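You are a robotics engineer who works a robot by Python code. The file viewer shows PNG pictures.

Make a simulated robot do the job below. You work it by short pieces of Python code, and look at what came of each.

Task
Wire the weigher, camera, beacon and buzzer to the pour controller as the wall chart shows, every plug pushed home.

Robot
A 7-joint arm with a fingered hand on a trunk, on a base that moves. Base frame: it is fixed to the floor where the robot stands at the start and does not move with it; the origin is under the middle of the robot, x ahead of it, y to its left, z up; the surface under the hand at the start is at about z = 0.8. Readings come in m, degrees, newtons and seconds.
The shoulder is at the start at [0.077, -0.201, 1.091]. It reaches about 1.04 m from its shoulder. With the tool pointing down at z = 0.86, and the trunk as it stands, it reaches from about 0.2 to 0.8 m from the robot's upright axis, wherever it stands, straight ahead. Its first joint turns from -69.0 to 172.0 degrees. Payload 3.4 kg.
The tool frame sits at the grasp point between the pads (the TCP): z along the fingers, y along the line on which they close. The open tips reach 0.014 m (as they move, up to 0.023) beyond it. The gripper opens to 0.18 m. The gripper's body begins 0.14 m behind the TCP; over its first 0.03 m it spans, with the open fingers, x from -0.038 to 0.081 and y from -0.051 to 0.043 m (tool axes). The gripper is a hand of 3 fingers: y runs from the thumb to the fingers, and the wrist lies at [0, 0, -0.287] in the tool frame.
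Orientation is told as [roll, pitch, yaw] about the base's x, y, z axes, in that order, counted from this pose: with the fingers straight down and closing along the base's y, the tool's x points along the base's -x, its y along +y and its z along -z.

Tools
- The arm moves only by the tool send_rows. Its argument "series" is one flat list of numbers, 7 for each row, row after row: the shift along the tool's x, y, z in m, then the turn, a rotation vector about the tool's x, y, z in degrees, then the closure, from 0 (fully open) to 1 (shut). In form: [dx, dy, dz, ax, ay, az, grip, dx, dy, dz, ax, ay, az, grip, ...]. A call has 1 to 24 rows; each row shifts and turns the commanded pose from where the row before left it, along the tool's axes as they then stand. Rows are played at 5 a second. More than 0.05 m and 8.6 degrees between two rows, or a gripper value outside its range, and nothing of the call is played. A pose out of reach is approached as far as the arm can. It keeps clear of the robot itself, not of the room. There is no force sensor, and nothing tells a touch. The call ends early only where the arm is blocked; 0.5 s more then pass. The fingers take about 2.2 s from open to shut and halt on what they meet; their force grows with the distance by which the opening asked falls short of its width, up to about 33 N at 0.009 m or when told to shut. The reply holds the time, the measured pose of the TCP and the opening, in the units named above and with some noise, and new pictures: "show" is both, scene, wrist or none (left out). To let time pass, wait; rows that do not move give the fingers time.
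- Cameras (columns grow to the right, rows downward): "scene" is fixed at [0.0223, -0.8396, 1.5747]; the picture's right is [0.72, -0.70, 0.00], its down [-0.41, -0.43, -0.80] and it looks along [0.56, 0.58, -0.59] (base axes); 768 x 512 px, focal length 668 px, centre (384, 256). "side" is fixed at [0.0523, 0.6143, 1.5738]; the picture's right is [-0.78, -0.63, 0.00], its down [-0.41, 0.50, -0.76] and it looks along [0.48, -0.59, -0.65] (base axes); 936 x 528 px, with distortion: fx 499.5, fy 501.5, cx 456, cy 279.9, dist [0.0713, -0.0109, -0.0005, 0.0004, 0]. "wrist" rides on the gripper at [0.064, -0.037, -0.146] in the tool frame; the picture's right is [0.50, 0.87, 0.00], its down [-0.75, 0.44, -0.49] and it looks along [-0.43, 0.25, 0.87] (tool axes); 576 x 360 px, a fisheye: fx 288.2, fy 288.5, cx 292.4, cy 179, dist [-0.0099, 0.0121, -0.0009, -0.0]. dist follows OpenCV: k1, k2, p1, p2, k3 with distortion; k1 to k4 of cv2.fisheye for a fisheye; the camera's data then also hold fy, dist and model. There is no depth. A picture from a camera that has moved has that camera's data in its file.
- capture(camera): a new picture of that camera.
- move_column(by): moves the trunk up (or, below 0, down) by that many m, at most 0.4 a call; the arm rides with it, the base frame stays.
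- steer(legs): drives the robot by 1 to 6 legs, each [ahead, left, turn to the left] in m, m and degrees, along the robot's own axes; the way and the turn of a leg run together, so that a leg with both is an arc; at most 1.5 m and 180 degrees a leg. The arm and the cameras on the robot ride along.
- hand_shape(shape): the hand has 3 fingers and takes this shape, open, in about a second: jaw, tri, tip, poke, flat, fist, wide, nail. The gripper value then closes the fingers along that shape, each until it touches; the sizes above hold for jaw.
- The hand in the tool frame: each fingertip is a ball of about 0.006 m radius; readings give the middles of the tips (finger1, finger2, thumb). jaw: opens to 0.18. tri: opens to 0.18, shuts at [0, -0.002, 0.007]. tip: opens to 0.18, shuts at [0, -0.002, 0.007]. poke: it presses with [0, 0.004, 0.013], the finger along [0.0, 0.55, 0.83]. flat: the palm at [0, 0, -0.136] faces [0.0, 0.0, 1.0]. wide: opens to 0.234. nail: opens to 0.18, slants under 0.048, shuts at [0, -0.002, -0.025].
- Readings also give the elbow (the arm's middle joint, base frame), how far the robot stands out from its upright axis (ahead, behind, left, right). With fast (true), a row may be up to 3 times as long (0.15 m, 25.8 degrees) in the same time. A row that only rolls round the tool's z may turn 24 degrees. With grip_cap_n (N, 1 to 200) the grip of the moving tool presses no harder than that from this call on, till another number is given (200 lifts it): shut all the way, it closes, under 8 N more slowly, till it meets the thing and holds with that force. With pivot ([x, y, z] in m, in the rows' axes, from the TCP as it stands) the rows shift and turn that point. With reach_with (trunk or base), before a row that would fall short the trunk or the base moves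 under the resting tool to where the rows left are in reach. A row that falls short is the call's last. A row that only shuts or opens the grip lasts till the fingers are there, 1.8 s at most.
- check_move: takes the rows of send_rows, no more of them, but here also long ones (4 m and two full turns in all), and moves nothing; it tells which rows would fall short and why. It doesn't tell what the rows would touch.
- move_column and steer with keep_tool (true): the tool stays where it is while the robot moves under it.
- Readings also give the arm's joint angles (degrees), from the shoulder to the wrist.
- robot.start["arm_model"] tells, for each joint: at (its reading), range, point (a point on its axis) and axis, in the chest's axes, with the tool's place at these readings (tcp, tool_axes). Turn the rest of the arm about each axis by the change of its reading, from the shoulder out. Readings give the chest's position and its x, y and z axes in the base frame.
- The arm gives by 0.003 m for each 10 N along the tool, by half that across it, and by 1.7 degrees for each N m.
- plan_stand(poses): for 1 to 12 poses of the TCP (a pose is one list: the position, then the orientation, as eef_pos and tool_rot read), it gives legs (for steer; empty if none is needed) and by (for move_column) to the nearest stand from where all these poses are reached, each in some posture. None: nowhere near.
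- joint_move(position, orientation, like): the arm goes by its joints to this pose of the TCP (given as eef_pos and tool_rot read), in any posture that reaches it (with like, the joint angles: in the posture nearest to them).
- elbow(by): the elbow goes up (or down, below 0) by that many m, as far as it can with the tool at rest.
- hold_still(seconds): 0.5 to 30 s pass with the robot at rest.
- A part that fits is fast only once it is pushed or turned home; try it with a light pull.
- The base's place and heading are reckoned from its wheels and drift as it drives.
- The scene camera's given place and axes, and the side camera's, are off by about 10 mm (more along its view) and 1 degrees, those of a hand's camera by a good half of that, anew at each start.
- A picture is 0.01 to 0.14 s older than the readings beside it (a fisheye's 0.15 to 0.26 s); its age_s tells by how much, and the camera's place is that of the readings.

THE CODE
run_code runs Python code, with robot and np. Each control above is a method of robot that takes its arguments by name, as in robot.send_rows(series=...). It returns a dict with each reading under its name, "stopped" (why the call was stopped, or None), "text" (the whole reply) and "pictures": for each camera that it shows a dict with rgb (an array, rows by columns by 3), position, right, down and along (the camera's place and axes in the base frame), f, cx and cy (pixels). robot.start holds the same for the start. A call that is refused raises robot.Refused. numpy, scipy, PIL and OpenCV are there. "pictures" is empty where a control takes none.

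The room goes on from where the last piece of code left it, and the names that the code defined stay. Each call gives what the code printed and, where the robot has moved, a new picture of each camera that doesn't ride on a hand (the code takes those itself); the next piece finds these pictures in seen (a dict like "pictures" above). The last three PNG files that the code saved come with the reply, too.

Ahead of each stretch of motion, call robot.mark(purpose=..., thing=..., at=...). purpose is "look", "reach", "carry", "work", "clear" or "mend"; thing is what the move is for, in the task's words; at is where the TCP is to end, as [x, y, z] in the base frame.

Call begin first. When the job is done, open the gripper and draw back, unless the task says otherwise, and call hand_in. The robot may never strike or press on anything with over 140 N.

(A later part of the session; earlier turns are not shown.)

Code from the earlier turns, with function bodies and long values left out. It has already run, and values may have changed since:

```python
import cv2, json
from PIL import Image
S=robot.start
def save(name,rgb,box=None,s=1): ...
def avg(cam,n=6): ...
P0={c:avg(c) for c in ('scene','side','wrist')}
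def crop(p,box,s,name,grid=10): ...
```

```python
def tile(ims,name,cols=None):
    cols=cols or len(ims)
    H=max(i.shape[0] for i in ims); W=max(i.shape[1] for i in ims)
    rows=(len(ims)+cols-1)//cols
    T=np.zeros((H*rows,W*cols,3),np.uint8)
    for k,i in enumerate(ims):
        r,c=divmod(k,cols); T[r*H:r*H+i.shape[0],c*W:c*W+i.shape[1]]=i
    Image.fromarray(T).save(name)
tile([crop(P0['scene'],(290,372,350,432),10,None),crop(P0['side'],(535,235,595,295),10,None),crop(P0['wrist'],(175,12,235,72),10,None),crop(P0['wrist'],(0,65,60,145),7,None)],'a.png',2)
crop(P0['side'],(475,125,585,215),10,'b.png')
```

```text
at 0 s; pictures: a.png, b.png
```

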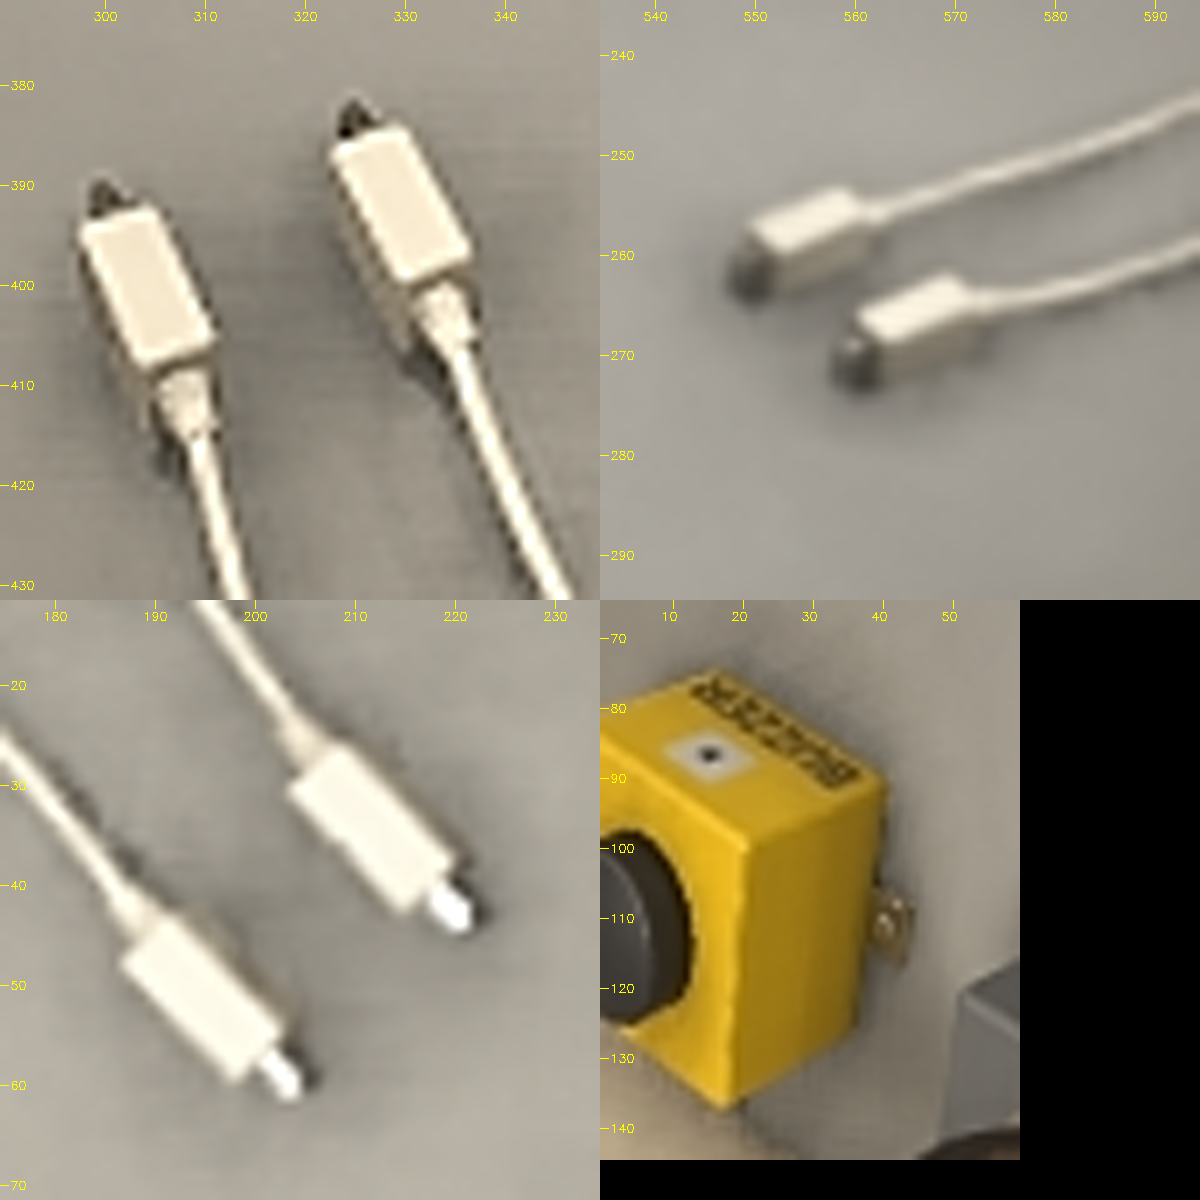

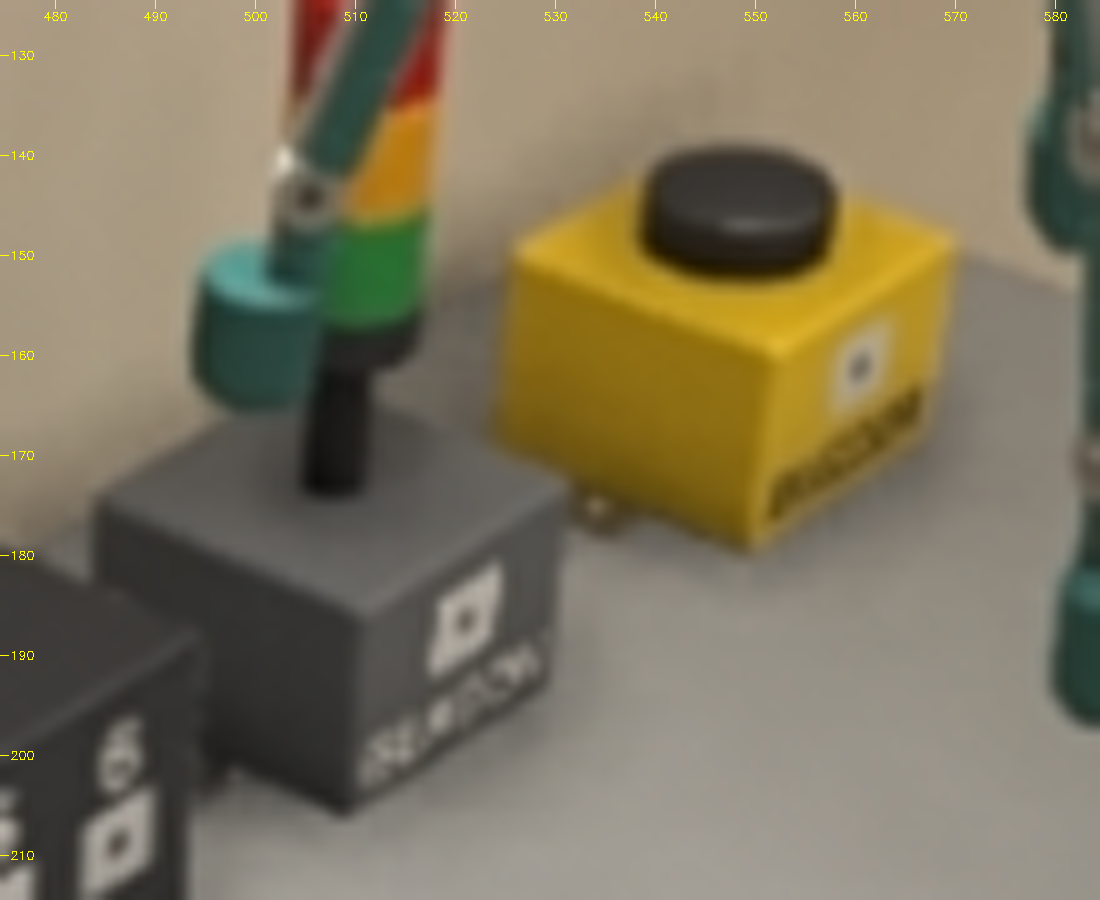

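```python
from scipy.spatial.transform import Rotation as Rot
from scipy.optimize import least_squares
np.set_printoptions(precision=4,suppress=True,linewidth=160)
R0=np.diag([-1.,1,-1])
def Rtool(rpy): return Rot.from_euler('xyz',rpy,degrees=True).as_matrix()@R0
def rpy_of(R): return Rot.from_matrix(R@R0.T).as_euler('xyz',degrees=True)
def camR(p): 
    M=np.array([p['right'],p['down'],p['along']]).T
    u,s,vt=np.linalg.svd(M); return u@vt
def pix(p,Xc):
    Xc=np.atleast_2d(Xc); x=Xc[:,0];y=Xc[:,1];z=Xc[:,2]
    m=p.get('model')
    if m=='fisheye':
        r=np.hypot(x,y)+1e-12; th=np.arctan2(r,z); k=p['dist']
        td=th*(1+k[0]*th**2+k[1]*th**4+k[2]*th**6+k[3]*th**8); a=x/r*td;b=y/r*td
    else:
        a=x/z;b=y/z
        if m=='radial':
            k1,k2,p1,p2,k3=p['dist']; r2=a*a+b*b; g=1+k1*r2+k2*r2**2+k3*r2**3
            a,b=a*g+2*p1*a*b+p2*(r2+2*a*a), b*g+p1*(r2+2*b*b)+2*p2*a*b
    return np.stack([p['f']*a+p['cx'],p.get('fy',p['f'])*b+p['cy']],1)
def unpix(p,uv):
    uv=np.atleast_2d(np.array(uv,float))
    K=np.array([[p['f'],0,p['cx']],[0,p.get('fy',p['f']),p['cy']],[0,0,1]])
    m=p.get('model')
    if m=='fisheye':
        a=(uv[:,0]-p['cx'])/p['f']; b=(uv[:,1]-p['cy'])/p['fy']; td=np.hypot(a,b)+1e-12; th=td.copy(); k=p['dist']
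        for i in range(10): th=td/(1+k[0]*th**2+k[1]*th**4+k[2]*th**6+k[3]*th**8)
        return np.stack([a/td*np.sin(th),b/td*np.sin(th),np.cos(th)],1)
    n=cv2.undistortPoints(uv.reshape(-1,1,2),K,np.array(p['dist']) if m else None).reshape(-1,2)
    d=np.c_[n,np.ones(len(n))]; return d/np.linalg.norm(d,axis=1,keepdims=True)
OBS=[]
def add(cam,x0,y0,s,d,sig=None):
    for k,(X,Y) in d.items():
        sg=sig or (0.3 if k[0]=='p' else 0.7)
        OBS.append((cam,k,np.array([x0+X/s-.5,y0+Y/s-.5]),sg))
add('scene',335,215,8,dict(p1=(141,270),p2=(277,369),p3=(421,467),p4=(573,574),p5=(733,686),p6=(902,802),cFTL=(58,42),cFTR=(1043,695),cFBR=(1013,1034),cFBL=(66,355)))
add('side',365,165,7,dict(p1=(386,609),p2=(488,545),p3=(585,482),p4=(677,422),p5=(765,366),p6=(852,311),cFTL=(305,533),cFTR=(910,165),cFBL=(318,745),cBTL=(38,377),cBTR=(645,43),cFBR=(898,370)))
add('wrist',90,135,6,dict(p6=(268,166),p5=(398,241),p4=(532,316),p3=(667,392),p2=(803,464),p1=(938,533),cFTR=(107,198),cFTL=(1011,677),cFBR=(245,68),cFBL=(1037,500),cBTR=(45,493),cBTL=(832,899)))
add('scene',230,140,7,dict(pW=(499,512),wFTR=(624,525),wFTL=(385,365),wFBR=(637,720),wBTR=(944,387),cBTL=(1161,384),kFTR=(212,243),kFTL=(47,135),kBTR=(472,150)))
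add('side',228,235,7,dict(pW=(976,353),wFTL=(817,389),wFTR=(1107,208),wBTR=(872,58),pK=(426,704),kFTL=(250,733),kFTR=(552,547),kBTR=(360,396),kFBR=(596,710)))
add('wrist',255,150,5,dict(pW=(298,531),wFTR=(183,520),wFTL=(407,618),wBTR=(41,669),wFBR=(183,418),pK=(624,672),kFTR=(560,680),kFTL=(694,733),kBTR=(429,785),kFBR=(537,581),g1=(832,494),g2=(909,459),r1=(1187,215),r2=(1238,147)))
add('scene',485,320,5,dict(pB=(181,233),pZ=(768,642),zFTL=(632,476),zFTR=(963,698),zBTL=(825,300),zFBL=(587,632),zFBR=(900,858),bFTL=(73,93),bFTR=(326,266),bFBL=(50,243)))
add('side',475,125,10,dict(pZ=(860,367),pB=(465,619),zFTL=(778,352),zFTR=(957,238),zBTL=(513,250),zFBL=(752,553),bFTL=(362,613),bFTR=(568,487),bFBL=(345,817)))
add('wrist',0,65,7,dict(pZ=(110,154),zFTL=(148,245),zBTL=(125,510),zFBL=(288,182),zFBR=(115,68)))
add('side',290,360,7,dict(g1=(145,246),g2=(163,376),r1=(560,909),r2=(692,1022)))
add('scene',50,180,7,dict(g1=(987,155),g2=(848,169),r1=(236,351),r2=(97,410)))
names=sorted({o[1] for o in OBS}); cams=['scene','side','wrist']
def tri(rays):
    A=np.zeros((3,3));b=np.zeros(3)
    for o,d in rays:
        M=np.eye(3)-np.outer(d,d);A+=M;b+=M@o
    return np.linalg.solve(A,b)
X0=np.array([tri([(P0[c]['position'],camR(P0[c])@unpix(P0[c],uv)[0]) for c,k,uv,s in OBS if k==n]) for n in names])
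def res(v):
    X=v[18:].reshape(-1,3); r=[]
    C={}
    for i,c in enumerate(cams):
        d=v[6*i:6*i+6]; Rc=camR(P0[c]); C[c]=(P0[c]['position']+Rc@d[:3],Rc@Rot.from_rotvec(d[3:]).as_matrix())
        f=.55 if c=='wrist' else 1
        r+=list(d[:3]/(f*np.array([.006,.006,.01])))+list(d[3:]/(f*.011))
    for c,k,uv,s in OBS:
        o,R=C[c]; r+=list((pix(P0[c],(X[names.index(k)]-o)@R)[0]-uv)/s)
    I=names.index
    for k in ['p2','p3','p4','p5','p6']: r.append((X[I(k),2]-X[I('p1'),2])/.0003)
    for k in ['cFBR','wFBR','kFBR','zFBL','zFBR','bFBL']: r.append((X[I(k),2]-X[I('cFBL'),2])/.0015)
    for k in ['cFTR','cBTL','cBTR']: r.append((X[I(k),2]-X[I('cFTL'),2])/.001)
    return np.array(r)
sol=least_squares(res,np.r_[np.zeros(18),X0.ravel()],x_scale=.01)
print(sol.cost,len(sol.fun)-len(sol.x)); print(sol.x[:18].reshape(3,6))
PT=dict(zip(names,sol.x[18:].reshape(-1,3)))
for n in names: print(n,PT[n])
```

```text
16.11961140890518 102
[[ 0.0083 -0.0011 -0.0043  0.003   0.0132  0.0029]
 [ 0.0097 -0.0051 -0.0038 -0.0055  0.0061  0.0034]
 [ 0.0036  0.001   0.0079 -0.0018 -0.0023  0.0073]]
bFBL [ 0.688  -0.4382  0.8025]
bFTL [ 0.6881 -0.4385  0.8681]
bFTR [ 0.6824 -0.5346  0.8675]
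cBTL [ 0.847  -0.0575  0.8944]
cBTR [ 0.828  -0.3728  0.8943]
cFBL [ 0.7119 -0.0485  0.8024]
cFBR [ 0.6925 -0.3648  0.8023]
cFTL [ 0.7118 -0.0493  0.8942]
cFTR [ 0.6929 -0.3641  0.8944]
g1 [0.6094 0.3336 0.8086]
g2 [0.5737 0.3563 0.809 ]
kBTR [0.8257 0.2273 0.8683]
kFBR [0.728  0.2339 0.8026]
kFTL [0.7347 0.3289 0.869 ]
kFTR [0.7287 0.2333 0.8695]
p1 [ 0.7083 -0.0814  0.8456]
p2 [ 0.7048 -0.1315  0.8455]
p3 [ 0.7018 -0.1813  0.8457]
p4 [ 0.6985 -0.2312  0.8456]
p5 [ 0.6955 -0.2812  0.8455]
p6 [ 0.6923 -0.3313  0.8457]
pB [ 0.6829 -0.4863  0.8458]
pK [0.7296 0.2825 0.8454]
pW [0.7174 0.0825 0.8462]
pZ [ 0.6706 -0.686   0.8458]
r1 [0.3928 0.3901 0.8097]
r2 [0.3516 0.3894 0.8092]
wBTR [0.8327 0.0166 0.8686]
wFBR [0.7178 0.0254 0.802 ]
wFTL [0.7225 0.14   0.8689]
wFTR [0.7157 0.024  0.8693]
zBTL [ 0.7724 -0.6436  0.869 ]
zFBL [ 0.6753 -0.6386  0.8024]
zFBR [ 0.6689 -0.7359  0.8029]
zFTL [ 0.6755 -0.6377  0.8683]
zFTR [ 0.6689 -0.7348  0.8698]
at 0 s; pictures: none, as the robot has not moved
```

```python
CORR={c:sol.x[6*i:6*i+6].copy() for i,c in enumerate(cams)}
def cam_pose(c,p):
    d=CORR[c]; Rc=camR(p); return p['position']+Rc@d[:3],Rc@Rot.from_rotvec(d[3:]).as_matrix()
def proj(c,p,X):
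    o,R=cam_pose(c,p); return pix(p,(np.atleast_2d(X)-o)@R)
def ray(c,p,uv):
    o,R=cam_pose(c,p); return o,R@unpix(p,uv)[0]
def onz(c,p,uv,z):
    o,d=ray(c,p,uv); return o+d*(z-o[2])/d[2]
Rt=Rtool(S['tool_rot']); tips=np.array(S['eef_pos'])+np.array(S['fingertips'])@Rt.T
ims=[]
for c in cams:
    for t in tips:
        u=proj(c,P0[c],t)[0]; o,R=cam_pose(c,P0[c]); r=.006/np.linalg.norm(t-o)*P0[c]['f']
        h=45 if c=='wrist' else 22; s=4 if c=='wrist' else 8
        x0,y0=int(u[0])-h,int(u[1])-h
        im=crop(P0[c],(x0,y0,x0+2*h,y0+2*h),s,None,0)
        cv2.circle(im,(int((u[0]-x0+.5)*s),int((u[1]-y0+.5)*s)),int(r*s),(255,0,0),1); ims.append(im)
tile(ims,'a.png',3)
def cu(x0,y0,s,X,Y): return np.array([x0+X/s-.5,y0+Y/s-.5])
print('white top corners')
for q in [(78,222),(155,207),(218,343),(140,366),(330,146),(405,126),(473,260),(397,283)]:
    print(onz('scene',P0['scene'],cu(290,372,10,*q),0.817))
for q in [(175,912),(120,962),(232,1083),(286,1035),(342,742),(287,790),(403,913),(457,868)]:
    print(onz('wrist',P0['wrist'],cu(175,12,10,q[0],q[1]-600),0.817))
print('blue top corners')
for q in [(150,742),(255,660),(283,688),(178,770),(190,803),(245,860),(352,773),(378,803),(272,890),(285,923)]:
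    print(onz('side',P0['side'],cu(290,360,7,*q),0.817))
print('green/red')
for q in [(255,222),(372,190),(408,186),(275,347),(393,315),(432,310),(650,808),(735,710),(765,685),(782,915),(865,815),(895,787)]:
    print(onz('side',P0['side'],cu(290,360,7,*q),0.809))
```

```text
white top corners
[ 0.4216 -0.2704  0.817 ]
[ 0.4317 -0.2762  0.817 ]
[ 0.4215 -0.3033  0.817 ]
[ 0.4105 -0.2987  0.817 ]
[ 0.4585 -0.2853  0.817 ]
[ 0.4694 -0.2903  0.817 ]
[ 0.4589 -0.3177  0.817 ]
[ 0.4479 -0.3131  0.817 ]
[ 0.4478 -0.3124  0.817 ]
[ 0.4594 -0.3178  0.817 ]
[ 0.4701 -0.2907  0.817 ]
[ 0.4588 -0.2856  0.817 ]
[ 0.4105 -0.2987  0.817 ]
[ 0.4215 -0.3036  0.817 ]
[ 0.4319 -0.2764  0.817 ]
[ 0.4214 -0.2715  0.817 ]
blue top corners
[0.4925 0.4233 0.817 ]
[0.4895 0.3951 0.817 ]
[0.4788 0.3957 0.817 ]
[0.482  0.4237 0.817 ]
[0.4736 0.427  0.817 ]
[0.4533 0.428  0.817 ]
[0.4502 0.3996 0.817 ]
[0.44   0.4007 0.817 ]
[0.4432 0.4288 0.817 ]
[0.4351 0.4318 0.817 ]
green/red
[0.5926 0.3108 0.809 ]
[0.5762 0.2846 0.809 ]
[0.5696 0.2778 0.809 ]
[0.5582 0.333  0.809 ]
[0.5418 0.3078 0.809 ]
[0.535  0.3005 0.809 ]
[0.3941 0.3607 0.809 ]
[0.3956 0.3313 0.809 ]
[0.3944 0.3224 0.809 ]
[0.3531 0.3599 0.809 ]
[0.3542 0.3312 0.809 ]
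[0.3533 0.3219 0.809 ]
at 0 s; pictures: a.png
```

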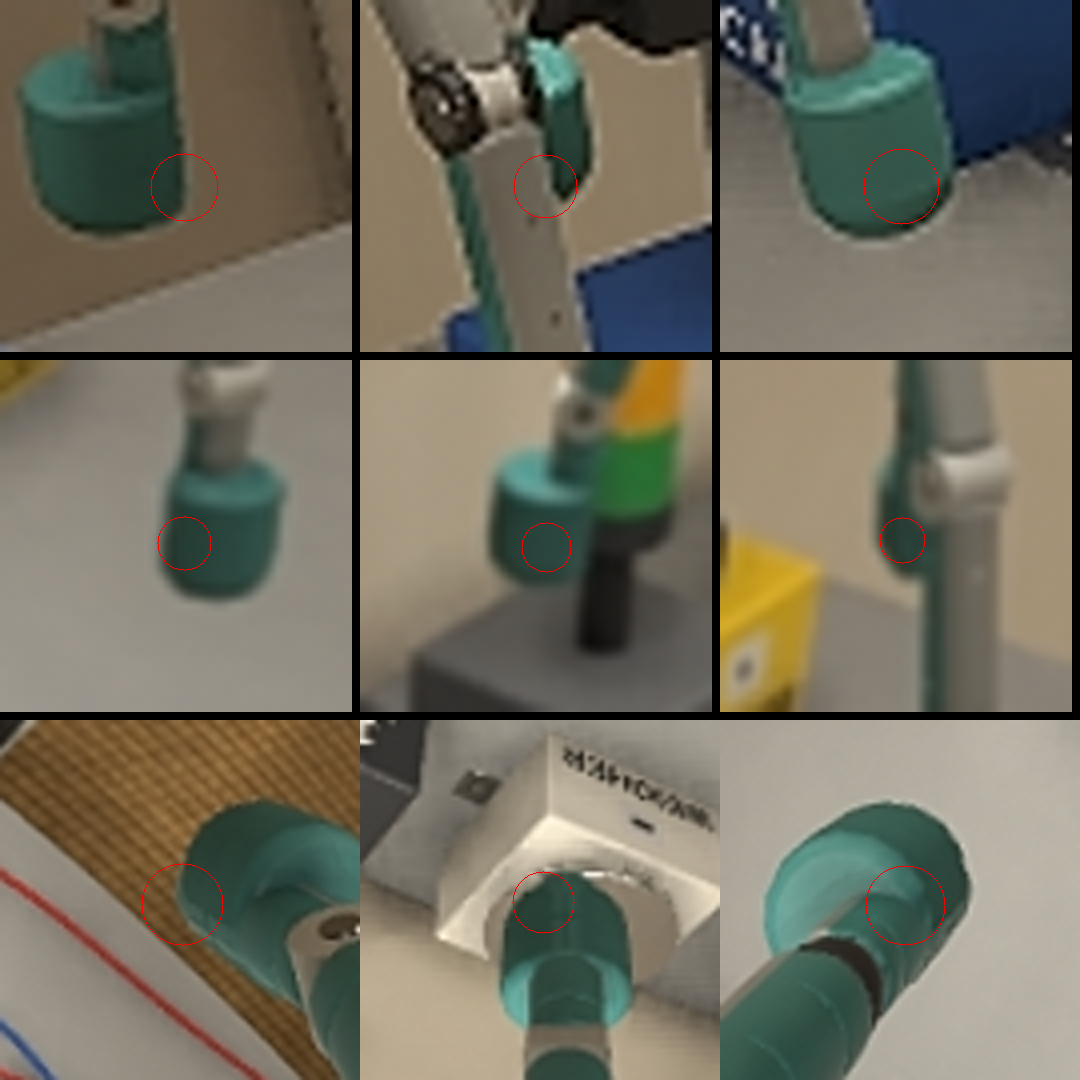

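```python
import time
from scipy.spatial.transform import Slerp
ST=dict(S); CMD=dict(p=np.array(S['eef_pos']),R=Rtool(S['tool_rot']),g=0.0)
def meas(r=None):
    r=r or ST; return np.array(r['eef_pos']),Rtool(r['tool_rot'])
def show(r):
    print('t',r['clock'],'pos',r['eef_pos'],'rot',r['tool_rot'],'w',r['gripper_width'],'stop',r['stopped']); print('  tips',r['fingertips'],'q',r['joint angles'])
    p,R=meas(r); print('  err mm',(p-CMD['p'])*1e3,'deg',Rot.from_matrix(R@CMD['R'].T).as_rotvec(degrees=True).round(2))
def rows_from(poses,p=None,R=None):
    p=CMD['p'] if p is None else p; R=CMD['R'] if R is None else R; rows=[]
    for q,Q,g in poses:
        rows.append(list(R.T@(q-p))+list(Rot.from_matrix(R.T@Q).as_rotvec(degrees=True))+[float(np.clip(g,0,1))]); p,R=q,Q
    return rows
def path(wps,v=.04,w=7.5,ease=True,n=None,blend=0.0):
    # wps: list of (p,R,g); returns poses, one per row
    P=[CMD['p']]+[np.array(a[0],float) for a in wps]; Rs=[CMD['R']]+[a[1] for a in wps]; G=[CMD['g']]+[a[2] for a in wps]
    L=[max(np.linalg.norm(P[i+1]-P[i])/v,Rot.from_matrix(Rs[i].T@Rs[i+1]).magnitude()*57.296/w,1e-3) for i in range(len(wps))]
    T=np.r_[0,np.cumsum(L)]; sl=Slerp(T,Rot.from_matrix(np.array(Rs)))
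    if n is None: n=int(np.ceil(T[-1]))+(2 if ease and T[-1]>1.5 else 0)
    n=max(n,1); sp=np.ones(n)
    if ease and n>=4: sp[0]=sp[-1]=.35; sp[1]=sp[-2]=.75
    s=np.minimum(np.cumsum(sp)/sp.sum()*T[-1],T[-1]); out=[]
    f=lambda t:np.array([np.interp(t,T,np.array(P)[:,k]) for k in range(3)])
    for t in s:
        b=min(blend,t,T[-1]-t)
        q=np.mean([f(u) for u in np.linspace(t-b,t+b,9)],0)
        out.append((q,sl(t).as_matrix(),np.interp(t,T,G)))
    return out
def play(poses,quiet=False,**kw):
    global ST
    for i in range(0,len(poses),24):
        ch=poses[i:i+24]; rows=rows_from(ch)
        r=robot.send_rows(series=[float(x) for row in rows for x in row],**kw); ST=r
        CMD.update(p=ch[-1][0].copy(),R=ch[-1][1].copy(),g=ch[-1][2])
        if r['stopped']: print('STOPPED',r['stopped'],r['text']); break
    if not quiet: show(r)
    return r
def check(wps):
    r=robot.check_move(series=[float(x) for row in rows_from(wps) for x in row]); return r['text']
def Rz(psi): return Rtool([0,0,psi])
LOG=[]
def snap(cam='wrist',n=3):
    global ST
    rs=[robot.capture(camera=cam) for i in range(n)]
    ps=[r['pictures'][cam] for r in rs]; p=dict(ps[-1])
    p['rgb']=np.mean([q['rgb'].astype(float) for q in ps],0).round().astype(np.uint8)
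    for k in ('position','right','down','along'): p[k]=np.mean([q[k] for q in ps],0)
    p['cam']=cam; p['rd']=[{k:v for k,v in r.items() if k not in('pictures','text')} for r in rs]
    LOG.append(p); p['id']=len(LOG)-1; return p
wp=[(np.array([0.435,-0.295,0.89]),Rz(69),0.78)]
print(check(wp))
robot.mark(purpose='reach',thing='white lead plug',at=[0.435,-0.295,0.89])
r=play(path(wp)); print(r['text'])
w1=snap(); print(w1['rd'][-1])
save('a.png',w1['rgb'],None,2)
```

```text
every row is in reach
fingertips at the last pose, as now bent (base frame): [[0.36, -0.354, 0.885], [0.419, -0.199, 0.885], [0.524, -0.328, 0.885]]
t 3.9 pos [0.4354, -0.293, 0.8904] rot [-0.3, 0.0, 69.0] w 0.0387 stop None
  tips [[0.0223, 0.014, 0.007], [-0.0233, 0.013, 0.0071], [0.0004, -0.0254, 0.0067]] q [-21.5, 113.2, 36.1, 119.4, -72.8, 81.8, 62.4]
  err mm [0.4 2.  0.4] deg [-0.11 -0.28  0.  ]
clock: 3.9
eef_pos: [0.4354, -0.293, 0.8904]
tool_rot: [-0.3, 0.0, 69.0]
gripper_width: 0.0387
shape: jaw
fingertips: [[0.0223, 0.014, 0.007], [-0.0233, 0.013, 0.0071], [0.0004, -0.0254, 0.0067]]
joint angles: [-21.5, 113.2, 36.1, 119.4, -72.8, 81.8, 62.4]
elbow: [0.188, -0.5476, 1.2225]
joints allow a turn about the tool's z of: [130.0, -230.0]
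trunk travel left (down, up): [-0.2, 0.342]
robot x, y, heading: [0.0009, -0.002, -0.1]
stands out: [0.528, 0.256, 0.238, 0.638]
chest position: [0.0594, -0.0045, 1.0953]
chest axes: [[0.9816, 0.001, -0.1911], [0.0, 1.0, 0.0053], [0.1911, -0.0052, 0.9816]]
{'stopped': None, 'taken': ''}
at 4 s; pictures: scene, side, a.png
```

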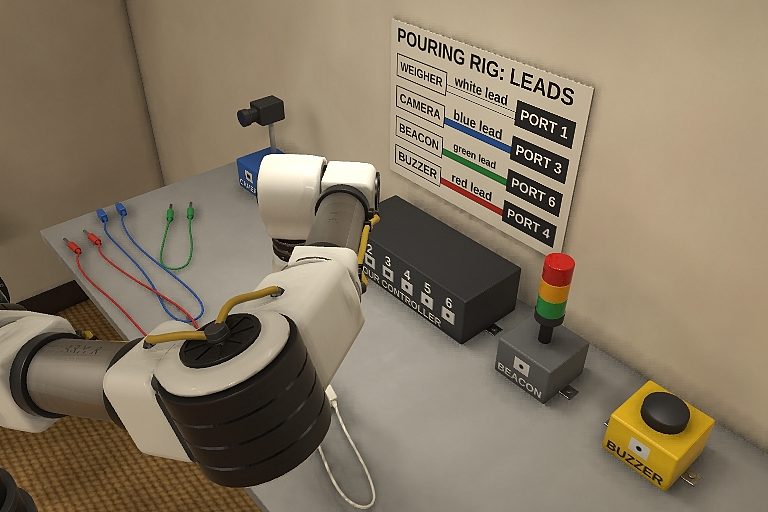

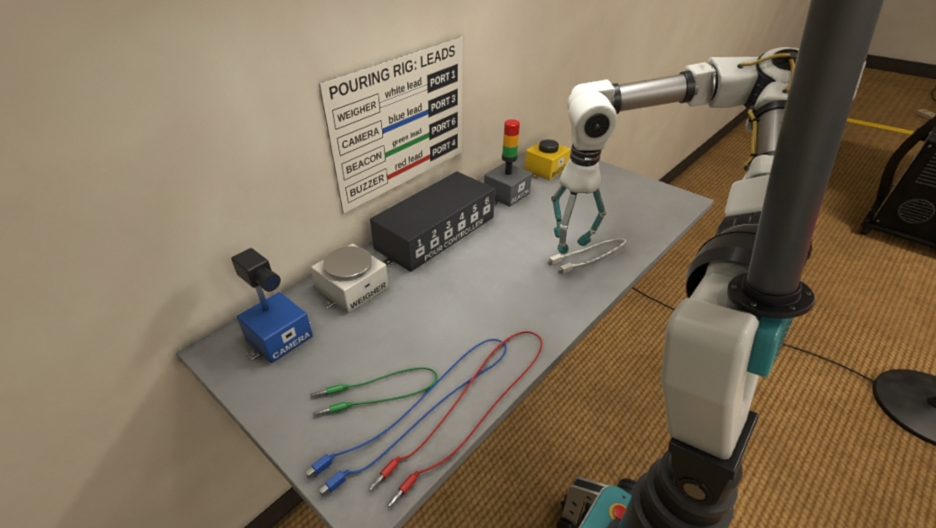

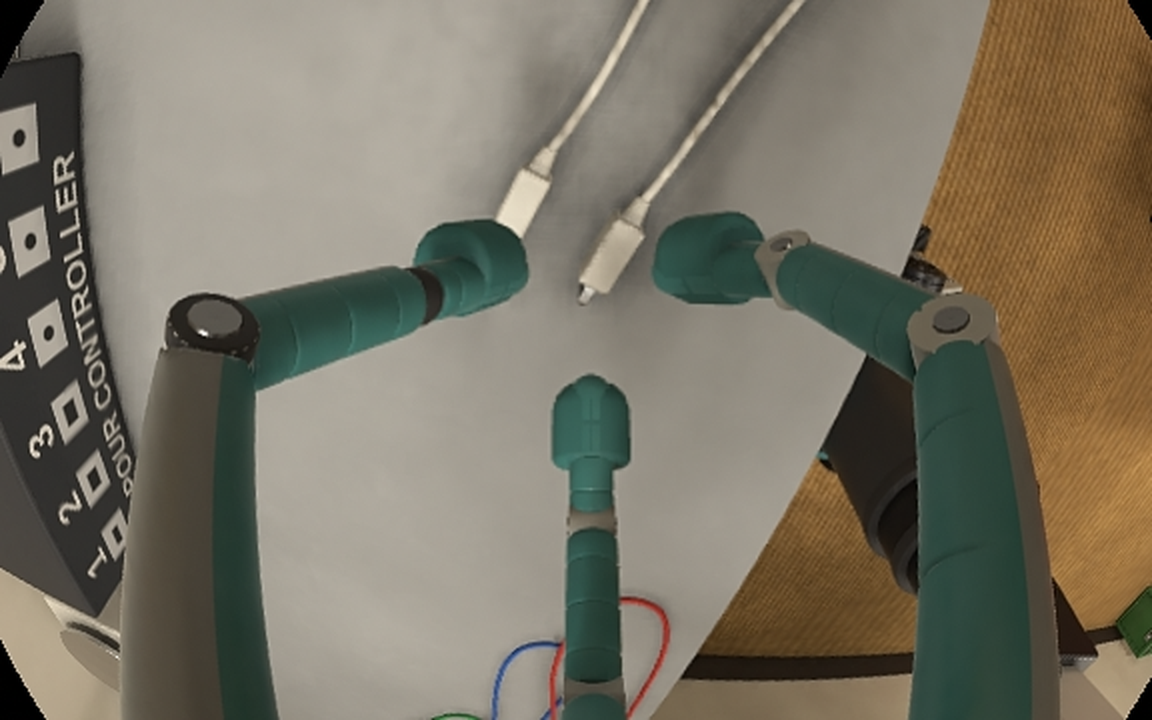

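```python
w1=snap(n=8); sd1=snap('side',8); sc1=snap('scene',4)
im=crop(w1,(195,60,400,260),6,None)
CAMT=np.array([0.064,-0.037,-0.146])
p,R=meas(); tips=p+np.array(ST['fingertips'])@R.T
for t in tips:
    u=pix(w1,(t-w1['position'])@camR(w1))[0]; rr=.006/np.linalg.norm(t-w1['position'])*288
    cv2.circle(im,(int((u[0]-195+.5)*6),int((u[1]-60+.5)*6)),int(rr*6),(255,0,0),1)
Image.fromarray(im).save('a.png')
crop(sd1,(535,150,635,285),8,'b.png')
crop(w1,(0,40,90,310),4,'c.png')
print(R.T@(w1['position']-p), R.T@camR(w1))
```

```text
[ 0.0654 -0.0365 -0.1457] [[ 0.5007 -0.7525 -0.428 ]
 [ 0.8656  0.4363  0.2455]
 [ 0.002  -0.4934  0.8698]]
at 4 s; pictures: a.png, b.png, c.png
```

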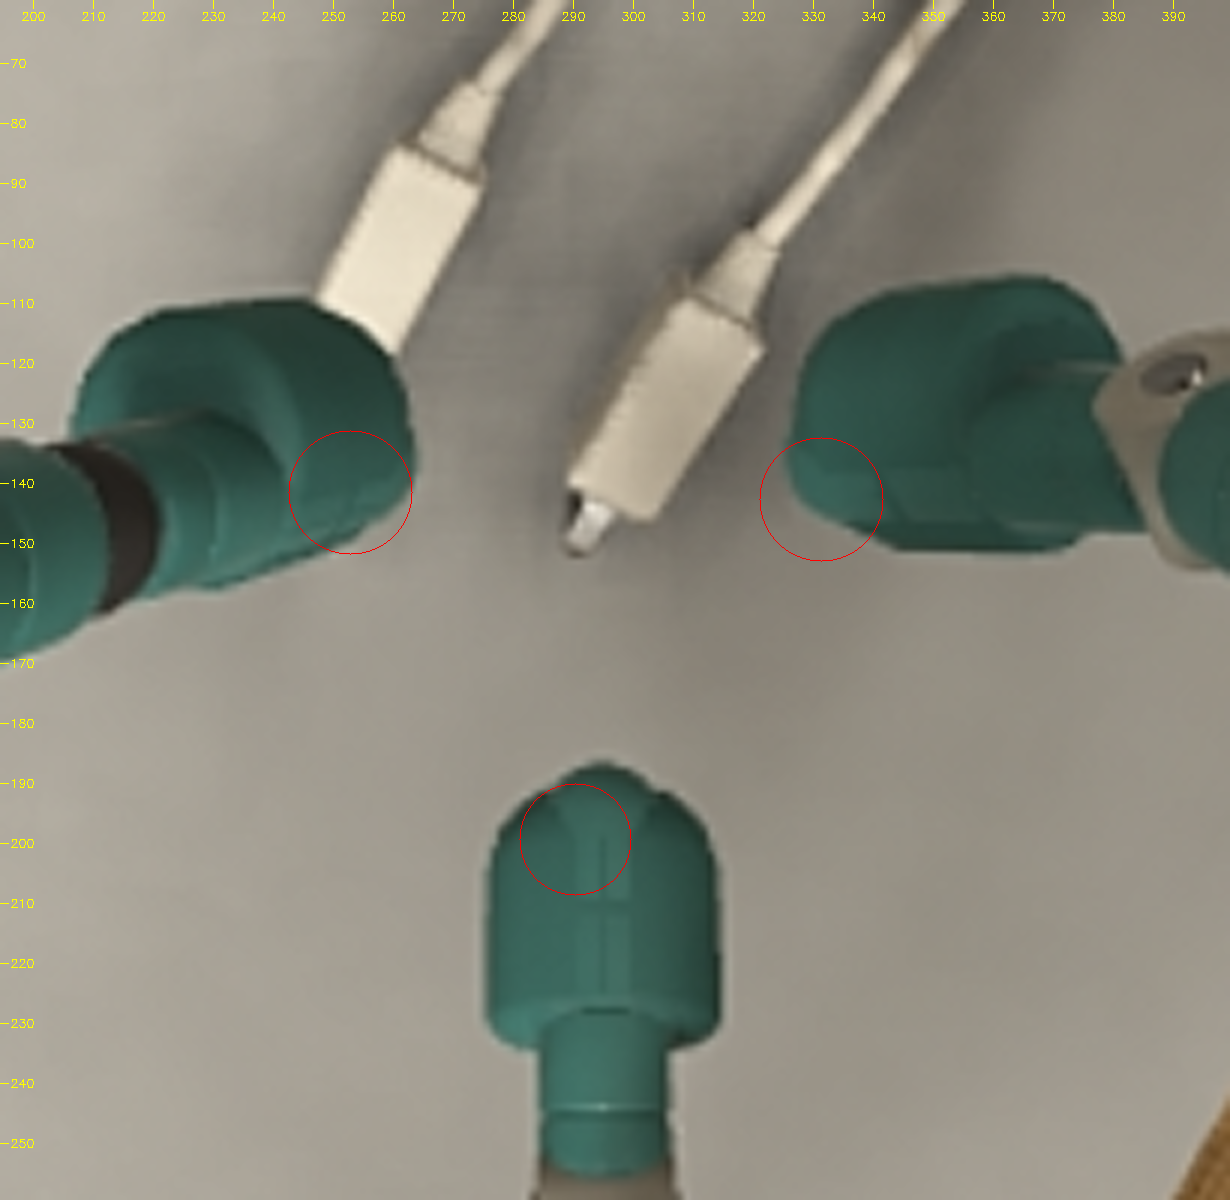

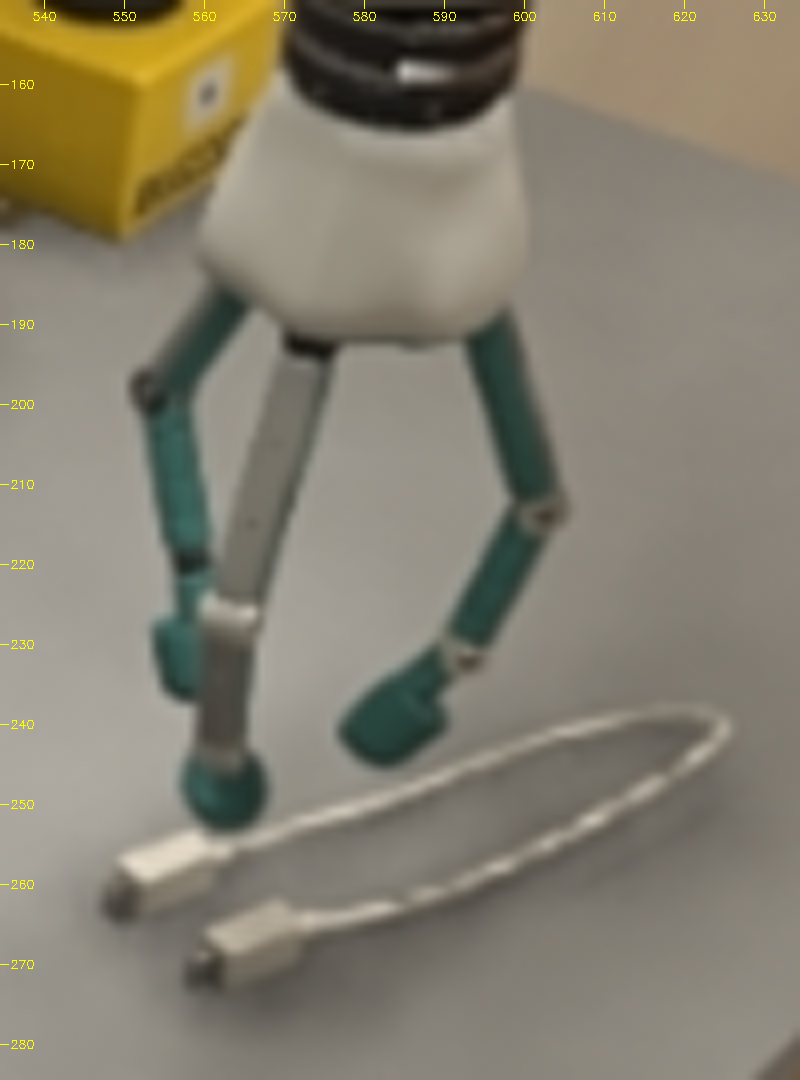

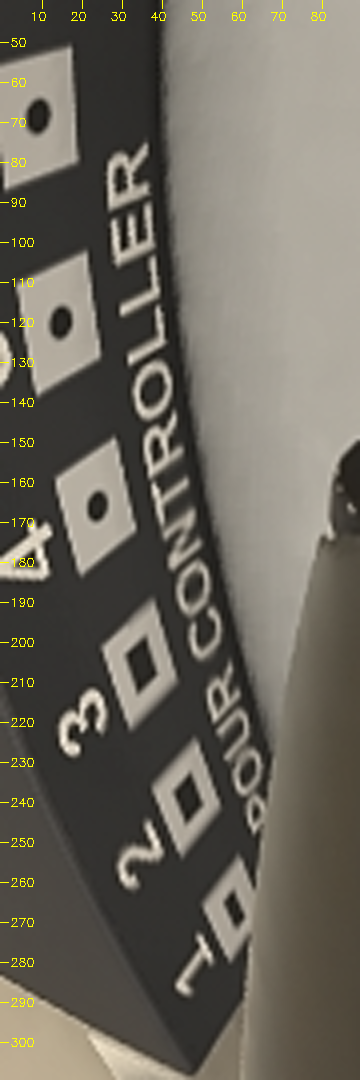

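```python
ps=[robot.capture(camera='wrist')['pictures']['wrist'] for i in range(5)]
print(np.array([np.r_[q['position'],q['along']] for q in ps]))
print(w1['position'], ST['pictures'].keys())
def gam(im,g=.7): return (255*(im/255.)**g).astype(np.uint8)
tile([crop(w1,(280,90,335,160),12,None),crop(sd1,(540,245,580,280),18,None,5)],'a.png')
tile([crop(P0['side'],(300,445,355,500),12,None,5),crop(sd1,(275,320,305,350),22,None,5)],'b.png')
tile([crop(w1,(15,180,75,290),8,None,5),crop(w1,(0,45,45,190),7,None,5),crop(sc1,(235,160,265,195),14,None,5)],'c.png')
```

```text
[[ 0.4453 -0.3669  1.0363 -0.0716  0.4859 -0.8711]
 [ 0.4453 -0.3669  1.0363 -0.0716  0.4859 -0.8711]
 [ 0.4453 -0.3669  1.0363 -0.0716  0.4859 -0.8711]
 [ 0.4453 -0.3669  1.0363 -0.0716  0.4859 -0.8711]
 [ 0.4453 -0.3669  1.0363 -0.0716  0.4859 -0.8711]]
[ 0.4453 -0.3669  1.0363] dict_keys([])
at 4 s; pictures: a.png, b.png, c.png
```

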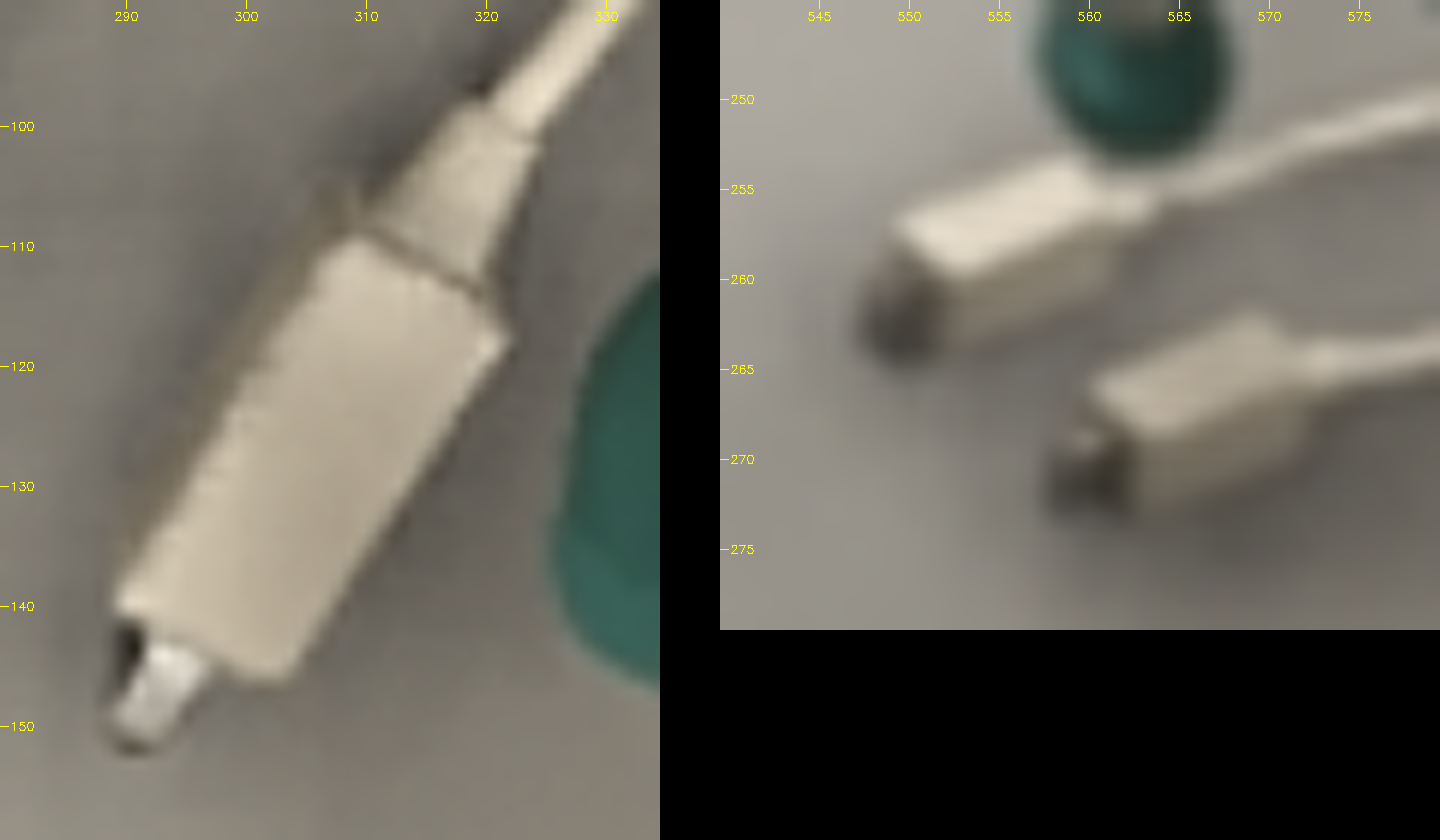

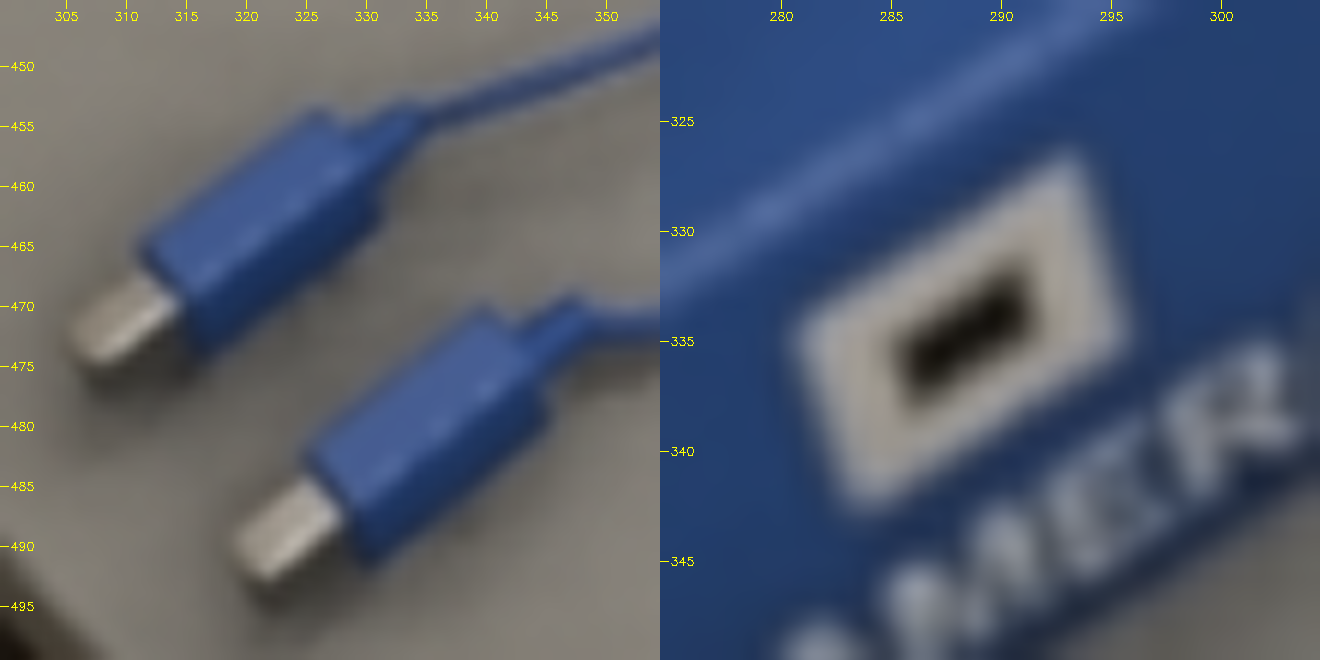

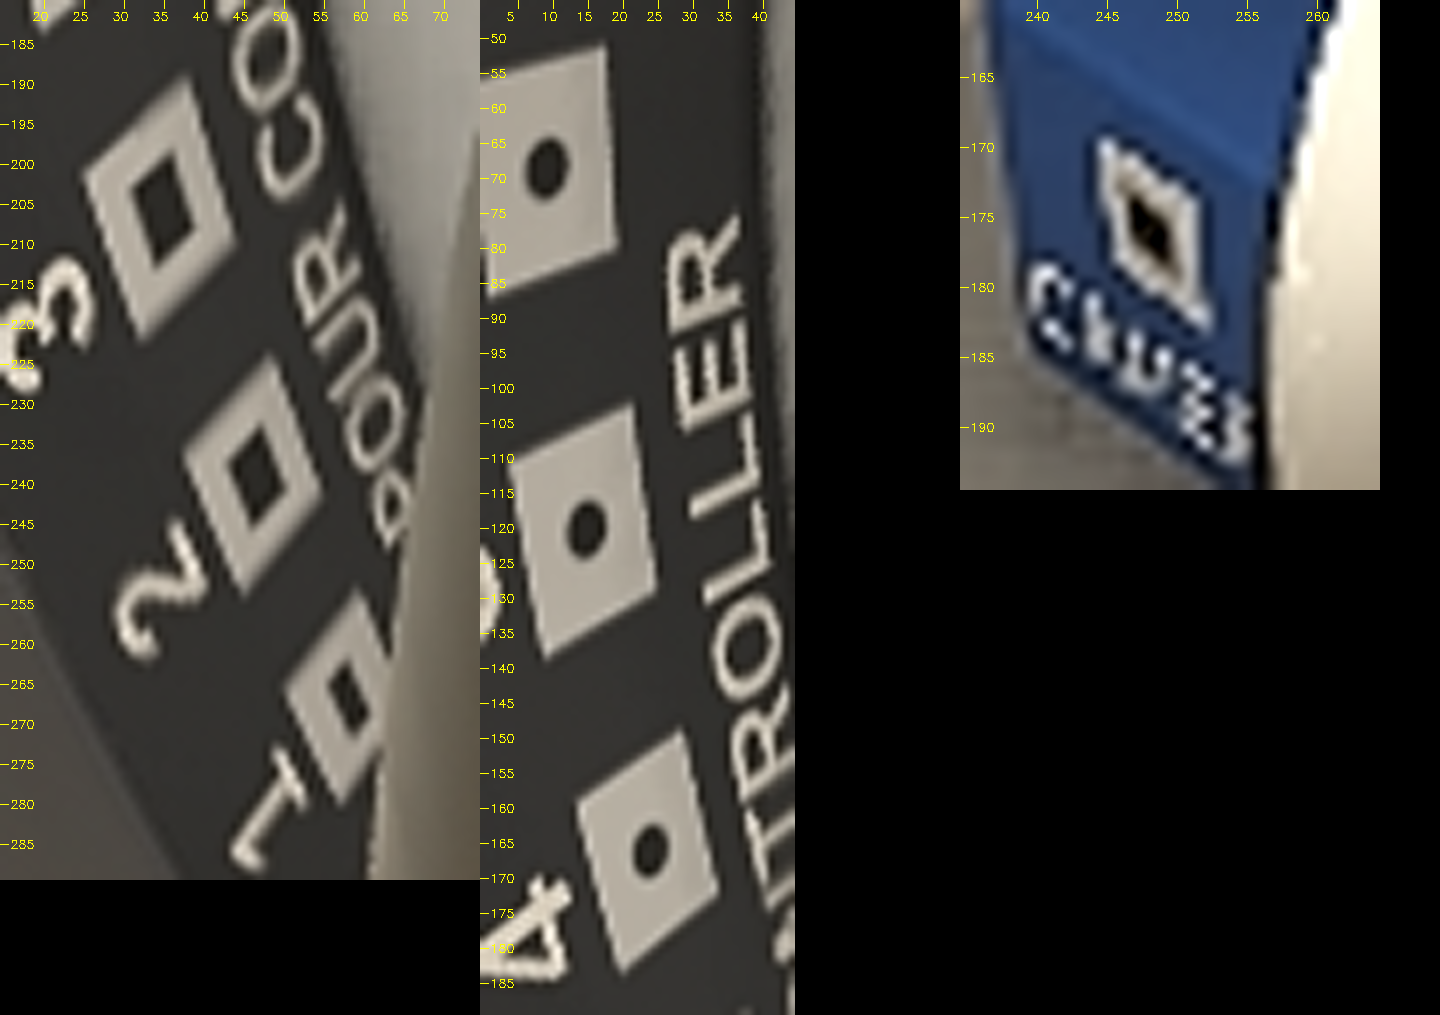

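```python
CAMT=np.array([0.064,-0.037,-0.146])
_al=np.array([-0.4267,0.2463,0.8702]); _al/=np.linalg.norm(_al); _ri=np.array([.5,np.sqrt(.75),0]); _ri-=_al*(_ri@_al); _ri/=np.linalg.norm(_ri)
CAMR=np.array([_ri,np.cross(_al,_ri),_al]).T
def toolpose(p):
    R=camR(p)@CAMR.T; return p['position']-R@CAMT,R
for q in (P0['wrist'],w1):
    a,b=toolpose(q); print(a,rpy_of(b))
VIEW={'scene':P0['scene'],'side':P0['side'],'wrist':P0['wrist'],'w1':w1}
for k in ('scene','side','wrist'): P0[k]['cam']=k
add('w1',15,180,8,dict(p3=(163,226),p2=(257,482),p1=(348,706)))
add('w1',0,45,7,dict(p6=(66,167),p5=(106,529),p4=(171,851)))
add('w1',0,40,4,dict(cFTL=(193,1075)))
add('w1',280,90,12,dict(A1=(113,606),A2=(288,685),A3=(513,340),A4=(335,245)),.5)
add('scene',290,372,10,dict(A1=(155,207),A2=(78,222),A3=(140,366),A4=(218,343)),.5)
add('wrist',175,12,10,dict(A1=(403,313),A2=(457,268),A3=(342,142),A4=(287,190)),.5)
add('side',540,245,18,dict(A1=(1090-720,385),A2=(1145-720,440),A3=(1308-720,355),A4=(1255-720,313)),.5)
TOBS=[('w1',np.array([0.0,-0.0257,0.007]),np.array([253.0,137.0]),1.2),('w1',np.array([0.0223,0.0129,0.007]),np.array([336.5,137.0]),1.2),('w1',np.array([-0.0223,0.0129,0.007]),np.array([294.9,196.5]),.8)]
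def BA(verbose=True):
    global PT,CORR,sol
    names=sorted({o[1] for o in OBS}); I={n:i for i,n in enumerate(names)}
    X0=np.array([PT[n] if n in PT else tri([ray(VIEW[c]['cam'],VIEW[c],uv) for c,k,uv,s in OBS if k==n]) for n in names])
    byv={}
    for c,k,uv,s in OBS: byv.setdefault(c,[]).append((I[k],uv,s))
    byv={c:(np.array([a[0] for a in l]),np.array([a[1] for a in l]),np.array([a[2] for a in l])) for c,l in byv.items()}
    wv=[c for c in byv if VIEW[c]['cam']=='wrist']; nw=len(wv); CR={c:camR(VIEW[c]) for c in byv}
    def res(v):
        X=v[18+6*nw:].reshape(-1,3); r=[]; D={}
        for i,c in enumerate(cams):
            d=v[6*i:6*i+6]; D[c]=d; f=.55 if c=='wrist' else 1
            r+=list(d[:3]/(f*np.array([.006,.006,.01])))+list(d[3:]/(f*.011))
        for c,(ix,uv,s) in byv.items():
            p=VIEW[c]; d=D[p['cam']]; o=p['position']+CR[c]@d[:3]; R=CR[c]@Rot.from_rotvec(d[3:]).as_matrix()
            if c in wv:
                e=v[18+6*wv.index(c):][:6]; o=o+e[:3]; R=R@Rot.from_rotvec(e[3:]).as_matrix(); r+=list(e[:3]/SIGP)+list(e[3:]/SIGR)
            r+=list(((pix(p,(X[ix]-o)@R)-uv)/s[:,None]).ravel())
        d=D['wrist']; o=CAMT+CAMR@d[:3]; R=CAMR@Rot.from_rotvec(d[3:]).as_matrix()
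        for c,Xt,uv,s in TOBS: r+=list((pix(VIEW[c],(Xt-o)@R)[0]-uv)/s)
        for k in ['p2','p3','p4','p5','p6']: r.append((X[I[k],2]-X[I['p1'],2])/.0002)
        for k in ['pW','pK','pB','pZ']: r.append((X[I[k],2]-X[I['p1'],2])/.0006)
        for j in range(1,6): r.append((np.linalg.norm(X[I['p%d'%j]]-X[I['p%d'%(j+1)]])-.05)/.0002)
        for k in ['cFBR','wFBR','kFBR','zFBL','zFBR','bFBL']: r.append((X[I[k],2]-X[I['cFBL'],2])/.0015)
        for k in ['cFTR','cBTL','cBTR']: r.append((X[I[k],2]-X[I['cFTL'],2])/.001)
        return np.array(r)
    sol=least_squares(res,np.r_[np.concatenate([CORR[c] for c in cams]),np.zeros(6*nw),X0.ravel()],x_scale=.01)
    CORR={c:sol.x[6*i:6*i+6].copy() for i,c in enumerate(cams)}
    PT=dict(zip(names,sol.x[18+6*nw:].reshape(-1,3)))
    cov=np.linalg.inv(sol.jac.T@sol.jac); sd=np.sqrt(np.diag(cov))
    if verbose:
        print('cost',sol.cost,'dof',len(sol.fun)-len(sol.x)); print(sol.x[:18].reshape(3,6),sd[12:18]); print(dict(zip(wv,(sol.x[18:18+6*nw].reshape(-1,6)*1e3).round(1))))
        for n in names:
            if n[0] in 'pA' or n=='cFBL': print(n,PT[n],sd[18+6*nw+3*I[n]:][:3]*1e3)
SIGP=.0003; SIGR=.0008
BA()
```

```text
[ 0.4196 -0.1441  1.1493] [-0.0035  0.1113 -0.0841]
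[ 0.4346 -0.294   0.8902] [-0.373  -0.0947 69.046 ]
cost 40.99551097014209 dof 151
[[ 0.0115  0.0017  0.003   0.0061  0.0131  0.0018]
 [ 0.0117 -0.0066  0.0041 -0.0038  0.0043  0.006 ]
 [-0.001  -0.0001  0.0104 -0.0051 -0.0013  0.007 ]] [0.0005 0.0004 0.0015 0.0017 0.0023 0.0029]
{'wrist': array([ 0.1,  0.1,  0.2, -0.6, -0.5, -0.2]), 'w1': array([-0.1, -0. , -0.2,  0.5,  0.6,  0.3])}
A1 [ 0.436  -0.2782  0.818 ] [0.5484 0.7535 1.6152]
A2 [ 0.4244 -0.2741  0.8185] [0.5516 0.7617 1.593 ]
A3 [ 0.4142 -0.3005  0.8189] [0.5683 0.7514 1.5904]
A4 [ 0.4258 -0.3047  0.8181] [0.5634 0.741  1.6155]
cFBL [ 0.7139 -0.0516  0.8042] [1.4906 1.4721 1.9382]
p1 [ 0.7102 -0.0841  0.8474] [0.8901 1.0373 1.6862]
p2 [ 0.7067 -0.1339  0.8473] [0.7995 1.0187 1.6959]
p3 [ 0.7031 -0.1835  0.8477] [0.7395 1.003  1.6919]
p4 [ 0.7002 -0.2335  0.8473] [0.7098 0.992  1.6888]
p5 [ 0.6971 -0.2833  0.8473] [0.7256 0.9828 1.687 ]
p6 [ 0.6938 -0.3331  0.8474] [0.7779 0.9775 1.6864]
pB [ 0.6846 -0.4868  0.8474] [1.1874 1.1692 1.7619]
pK [0.7314 0.2776 0.8473] [2.0107 1.5617 1.7441]
pW [0.7194 0.0787 0.8477] [1.3749 1.2566 1.7359]
pZ [ 0.6723 -0.6849  0.8472] [1.6758 1.321  1.8025]
at 4 s; pictures: none, as the robot has not moved
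```

```python
def fr(g): 
    g=np.radians(g); return np.array([np.cos(g),np.sin(g),0]),np.array([np.sin(g),-np.cos(g),0])
UP=np.array([0,0,1.])
A=np.mean([PT['A%d'%i] for i in range(1,5)],0); f,rt=fr(68.8); print(A)
tgt=A+(-.0173)*rt-.003*f; tgt[2]=0.842
robot.mark(purpose='reach',thing='white lead plug',at=list(tgt))
r=play(path([(tgt,Rz(68.8),.71)],v=.02))
w2=snap(n=4); print(toolpose(w2)[0],rpy_of(toolpose(w2)[1]))
save('a.png',w2['rgb'],None,2)
crop(w2,(200,60,380,220),7,'b.png')
```

```text
[ 0.4251 -0.2894  0.8184]
t 5.2 pos [0.407, -0.2855, 0.8446] rot [-0.3, -0.1, 69.0] w 0.0511 stop None
  tips [[0.0287, 0.0152, 0.0084], [-0.0281, 0.0165, 0.0073], [0.0, -0.0322, 0.0071]] q [-23.4, 111.2, 32.8, 125.7, -78.2, 77.3, 67.2]
  err mm [-0.8698  0.4071  2.6   ] deg [-0.01 -0.32  0.2 ]
[ 0.4057 -0.2849  0.8438] [-0.253  -0.1173 68.9493]
at 5 s; pictures: scene, side, a.png, b.png
```

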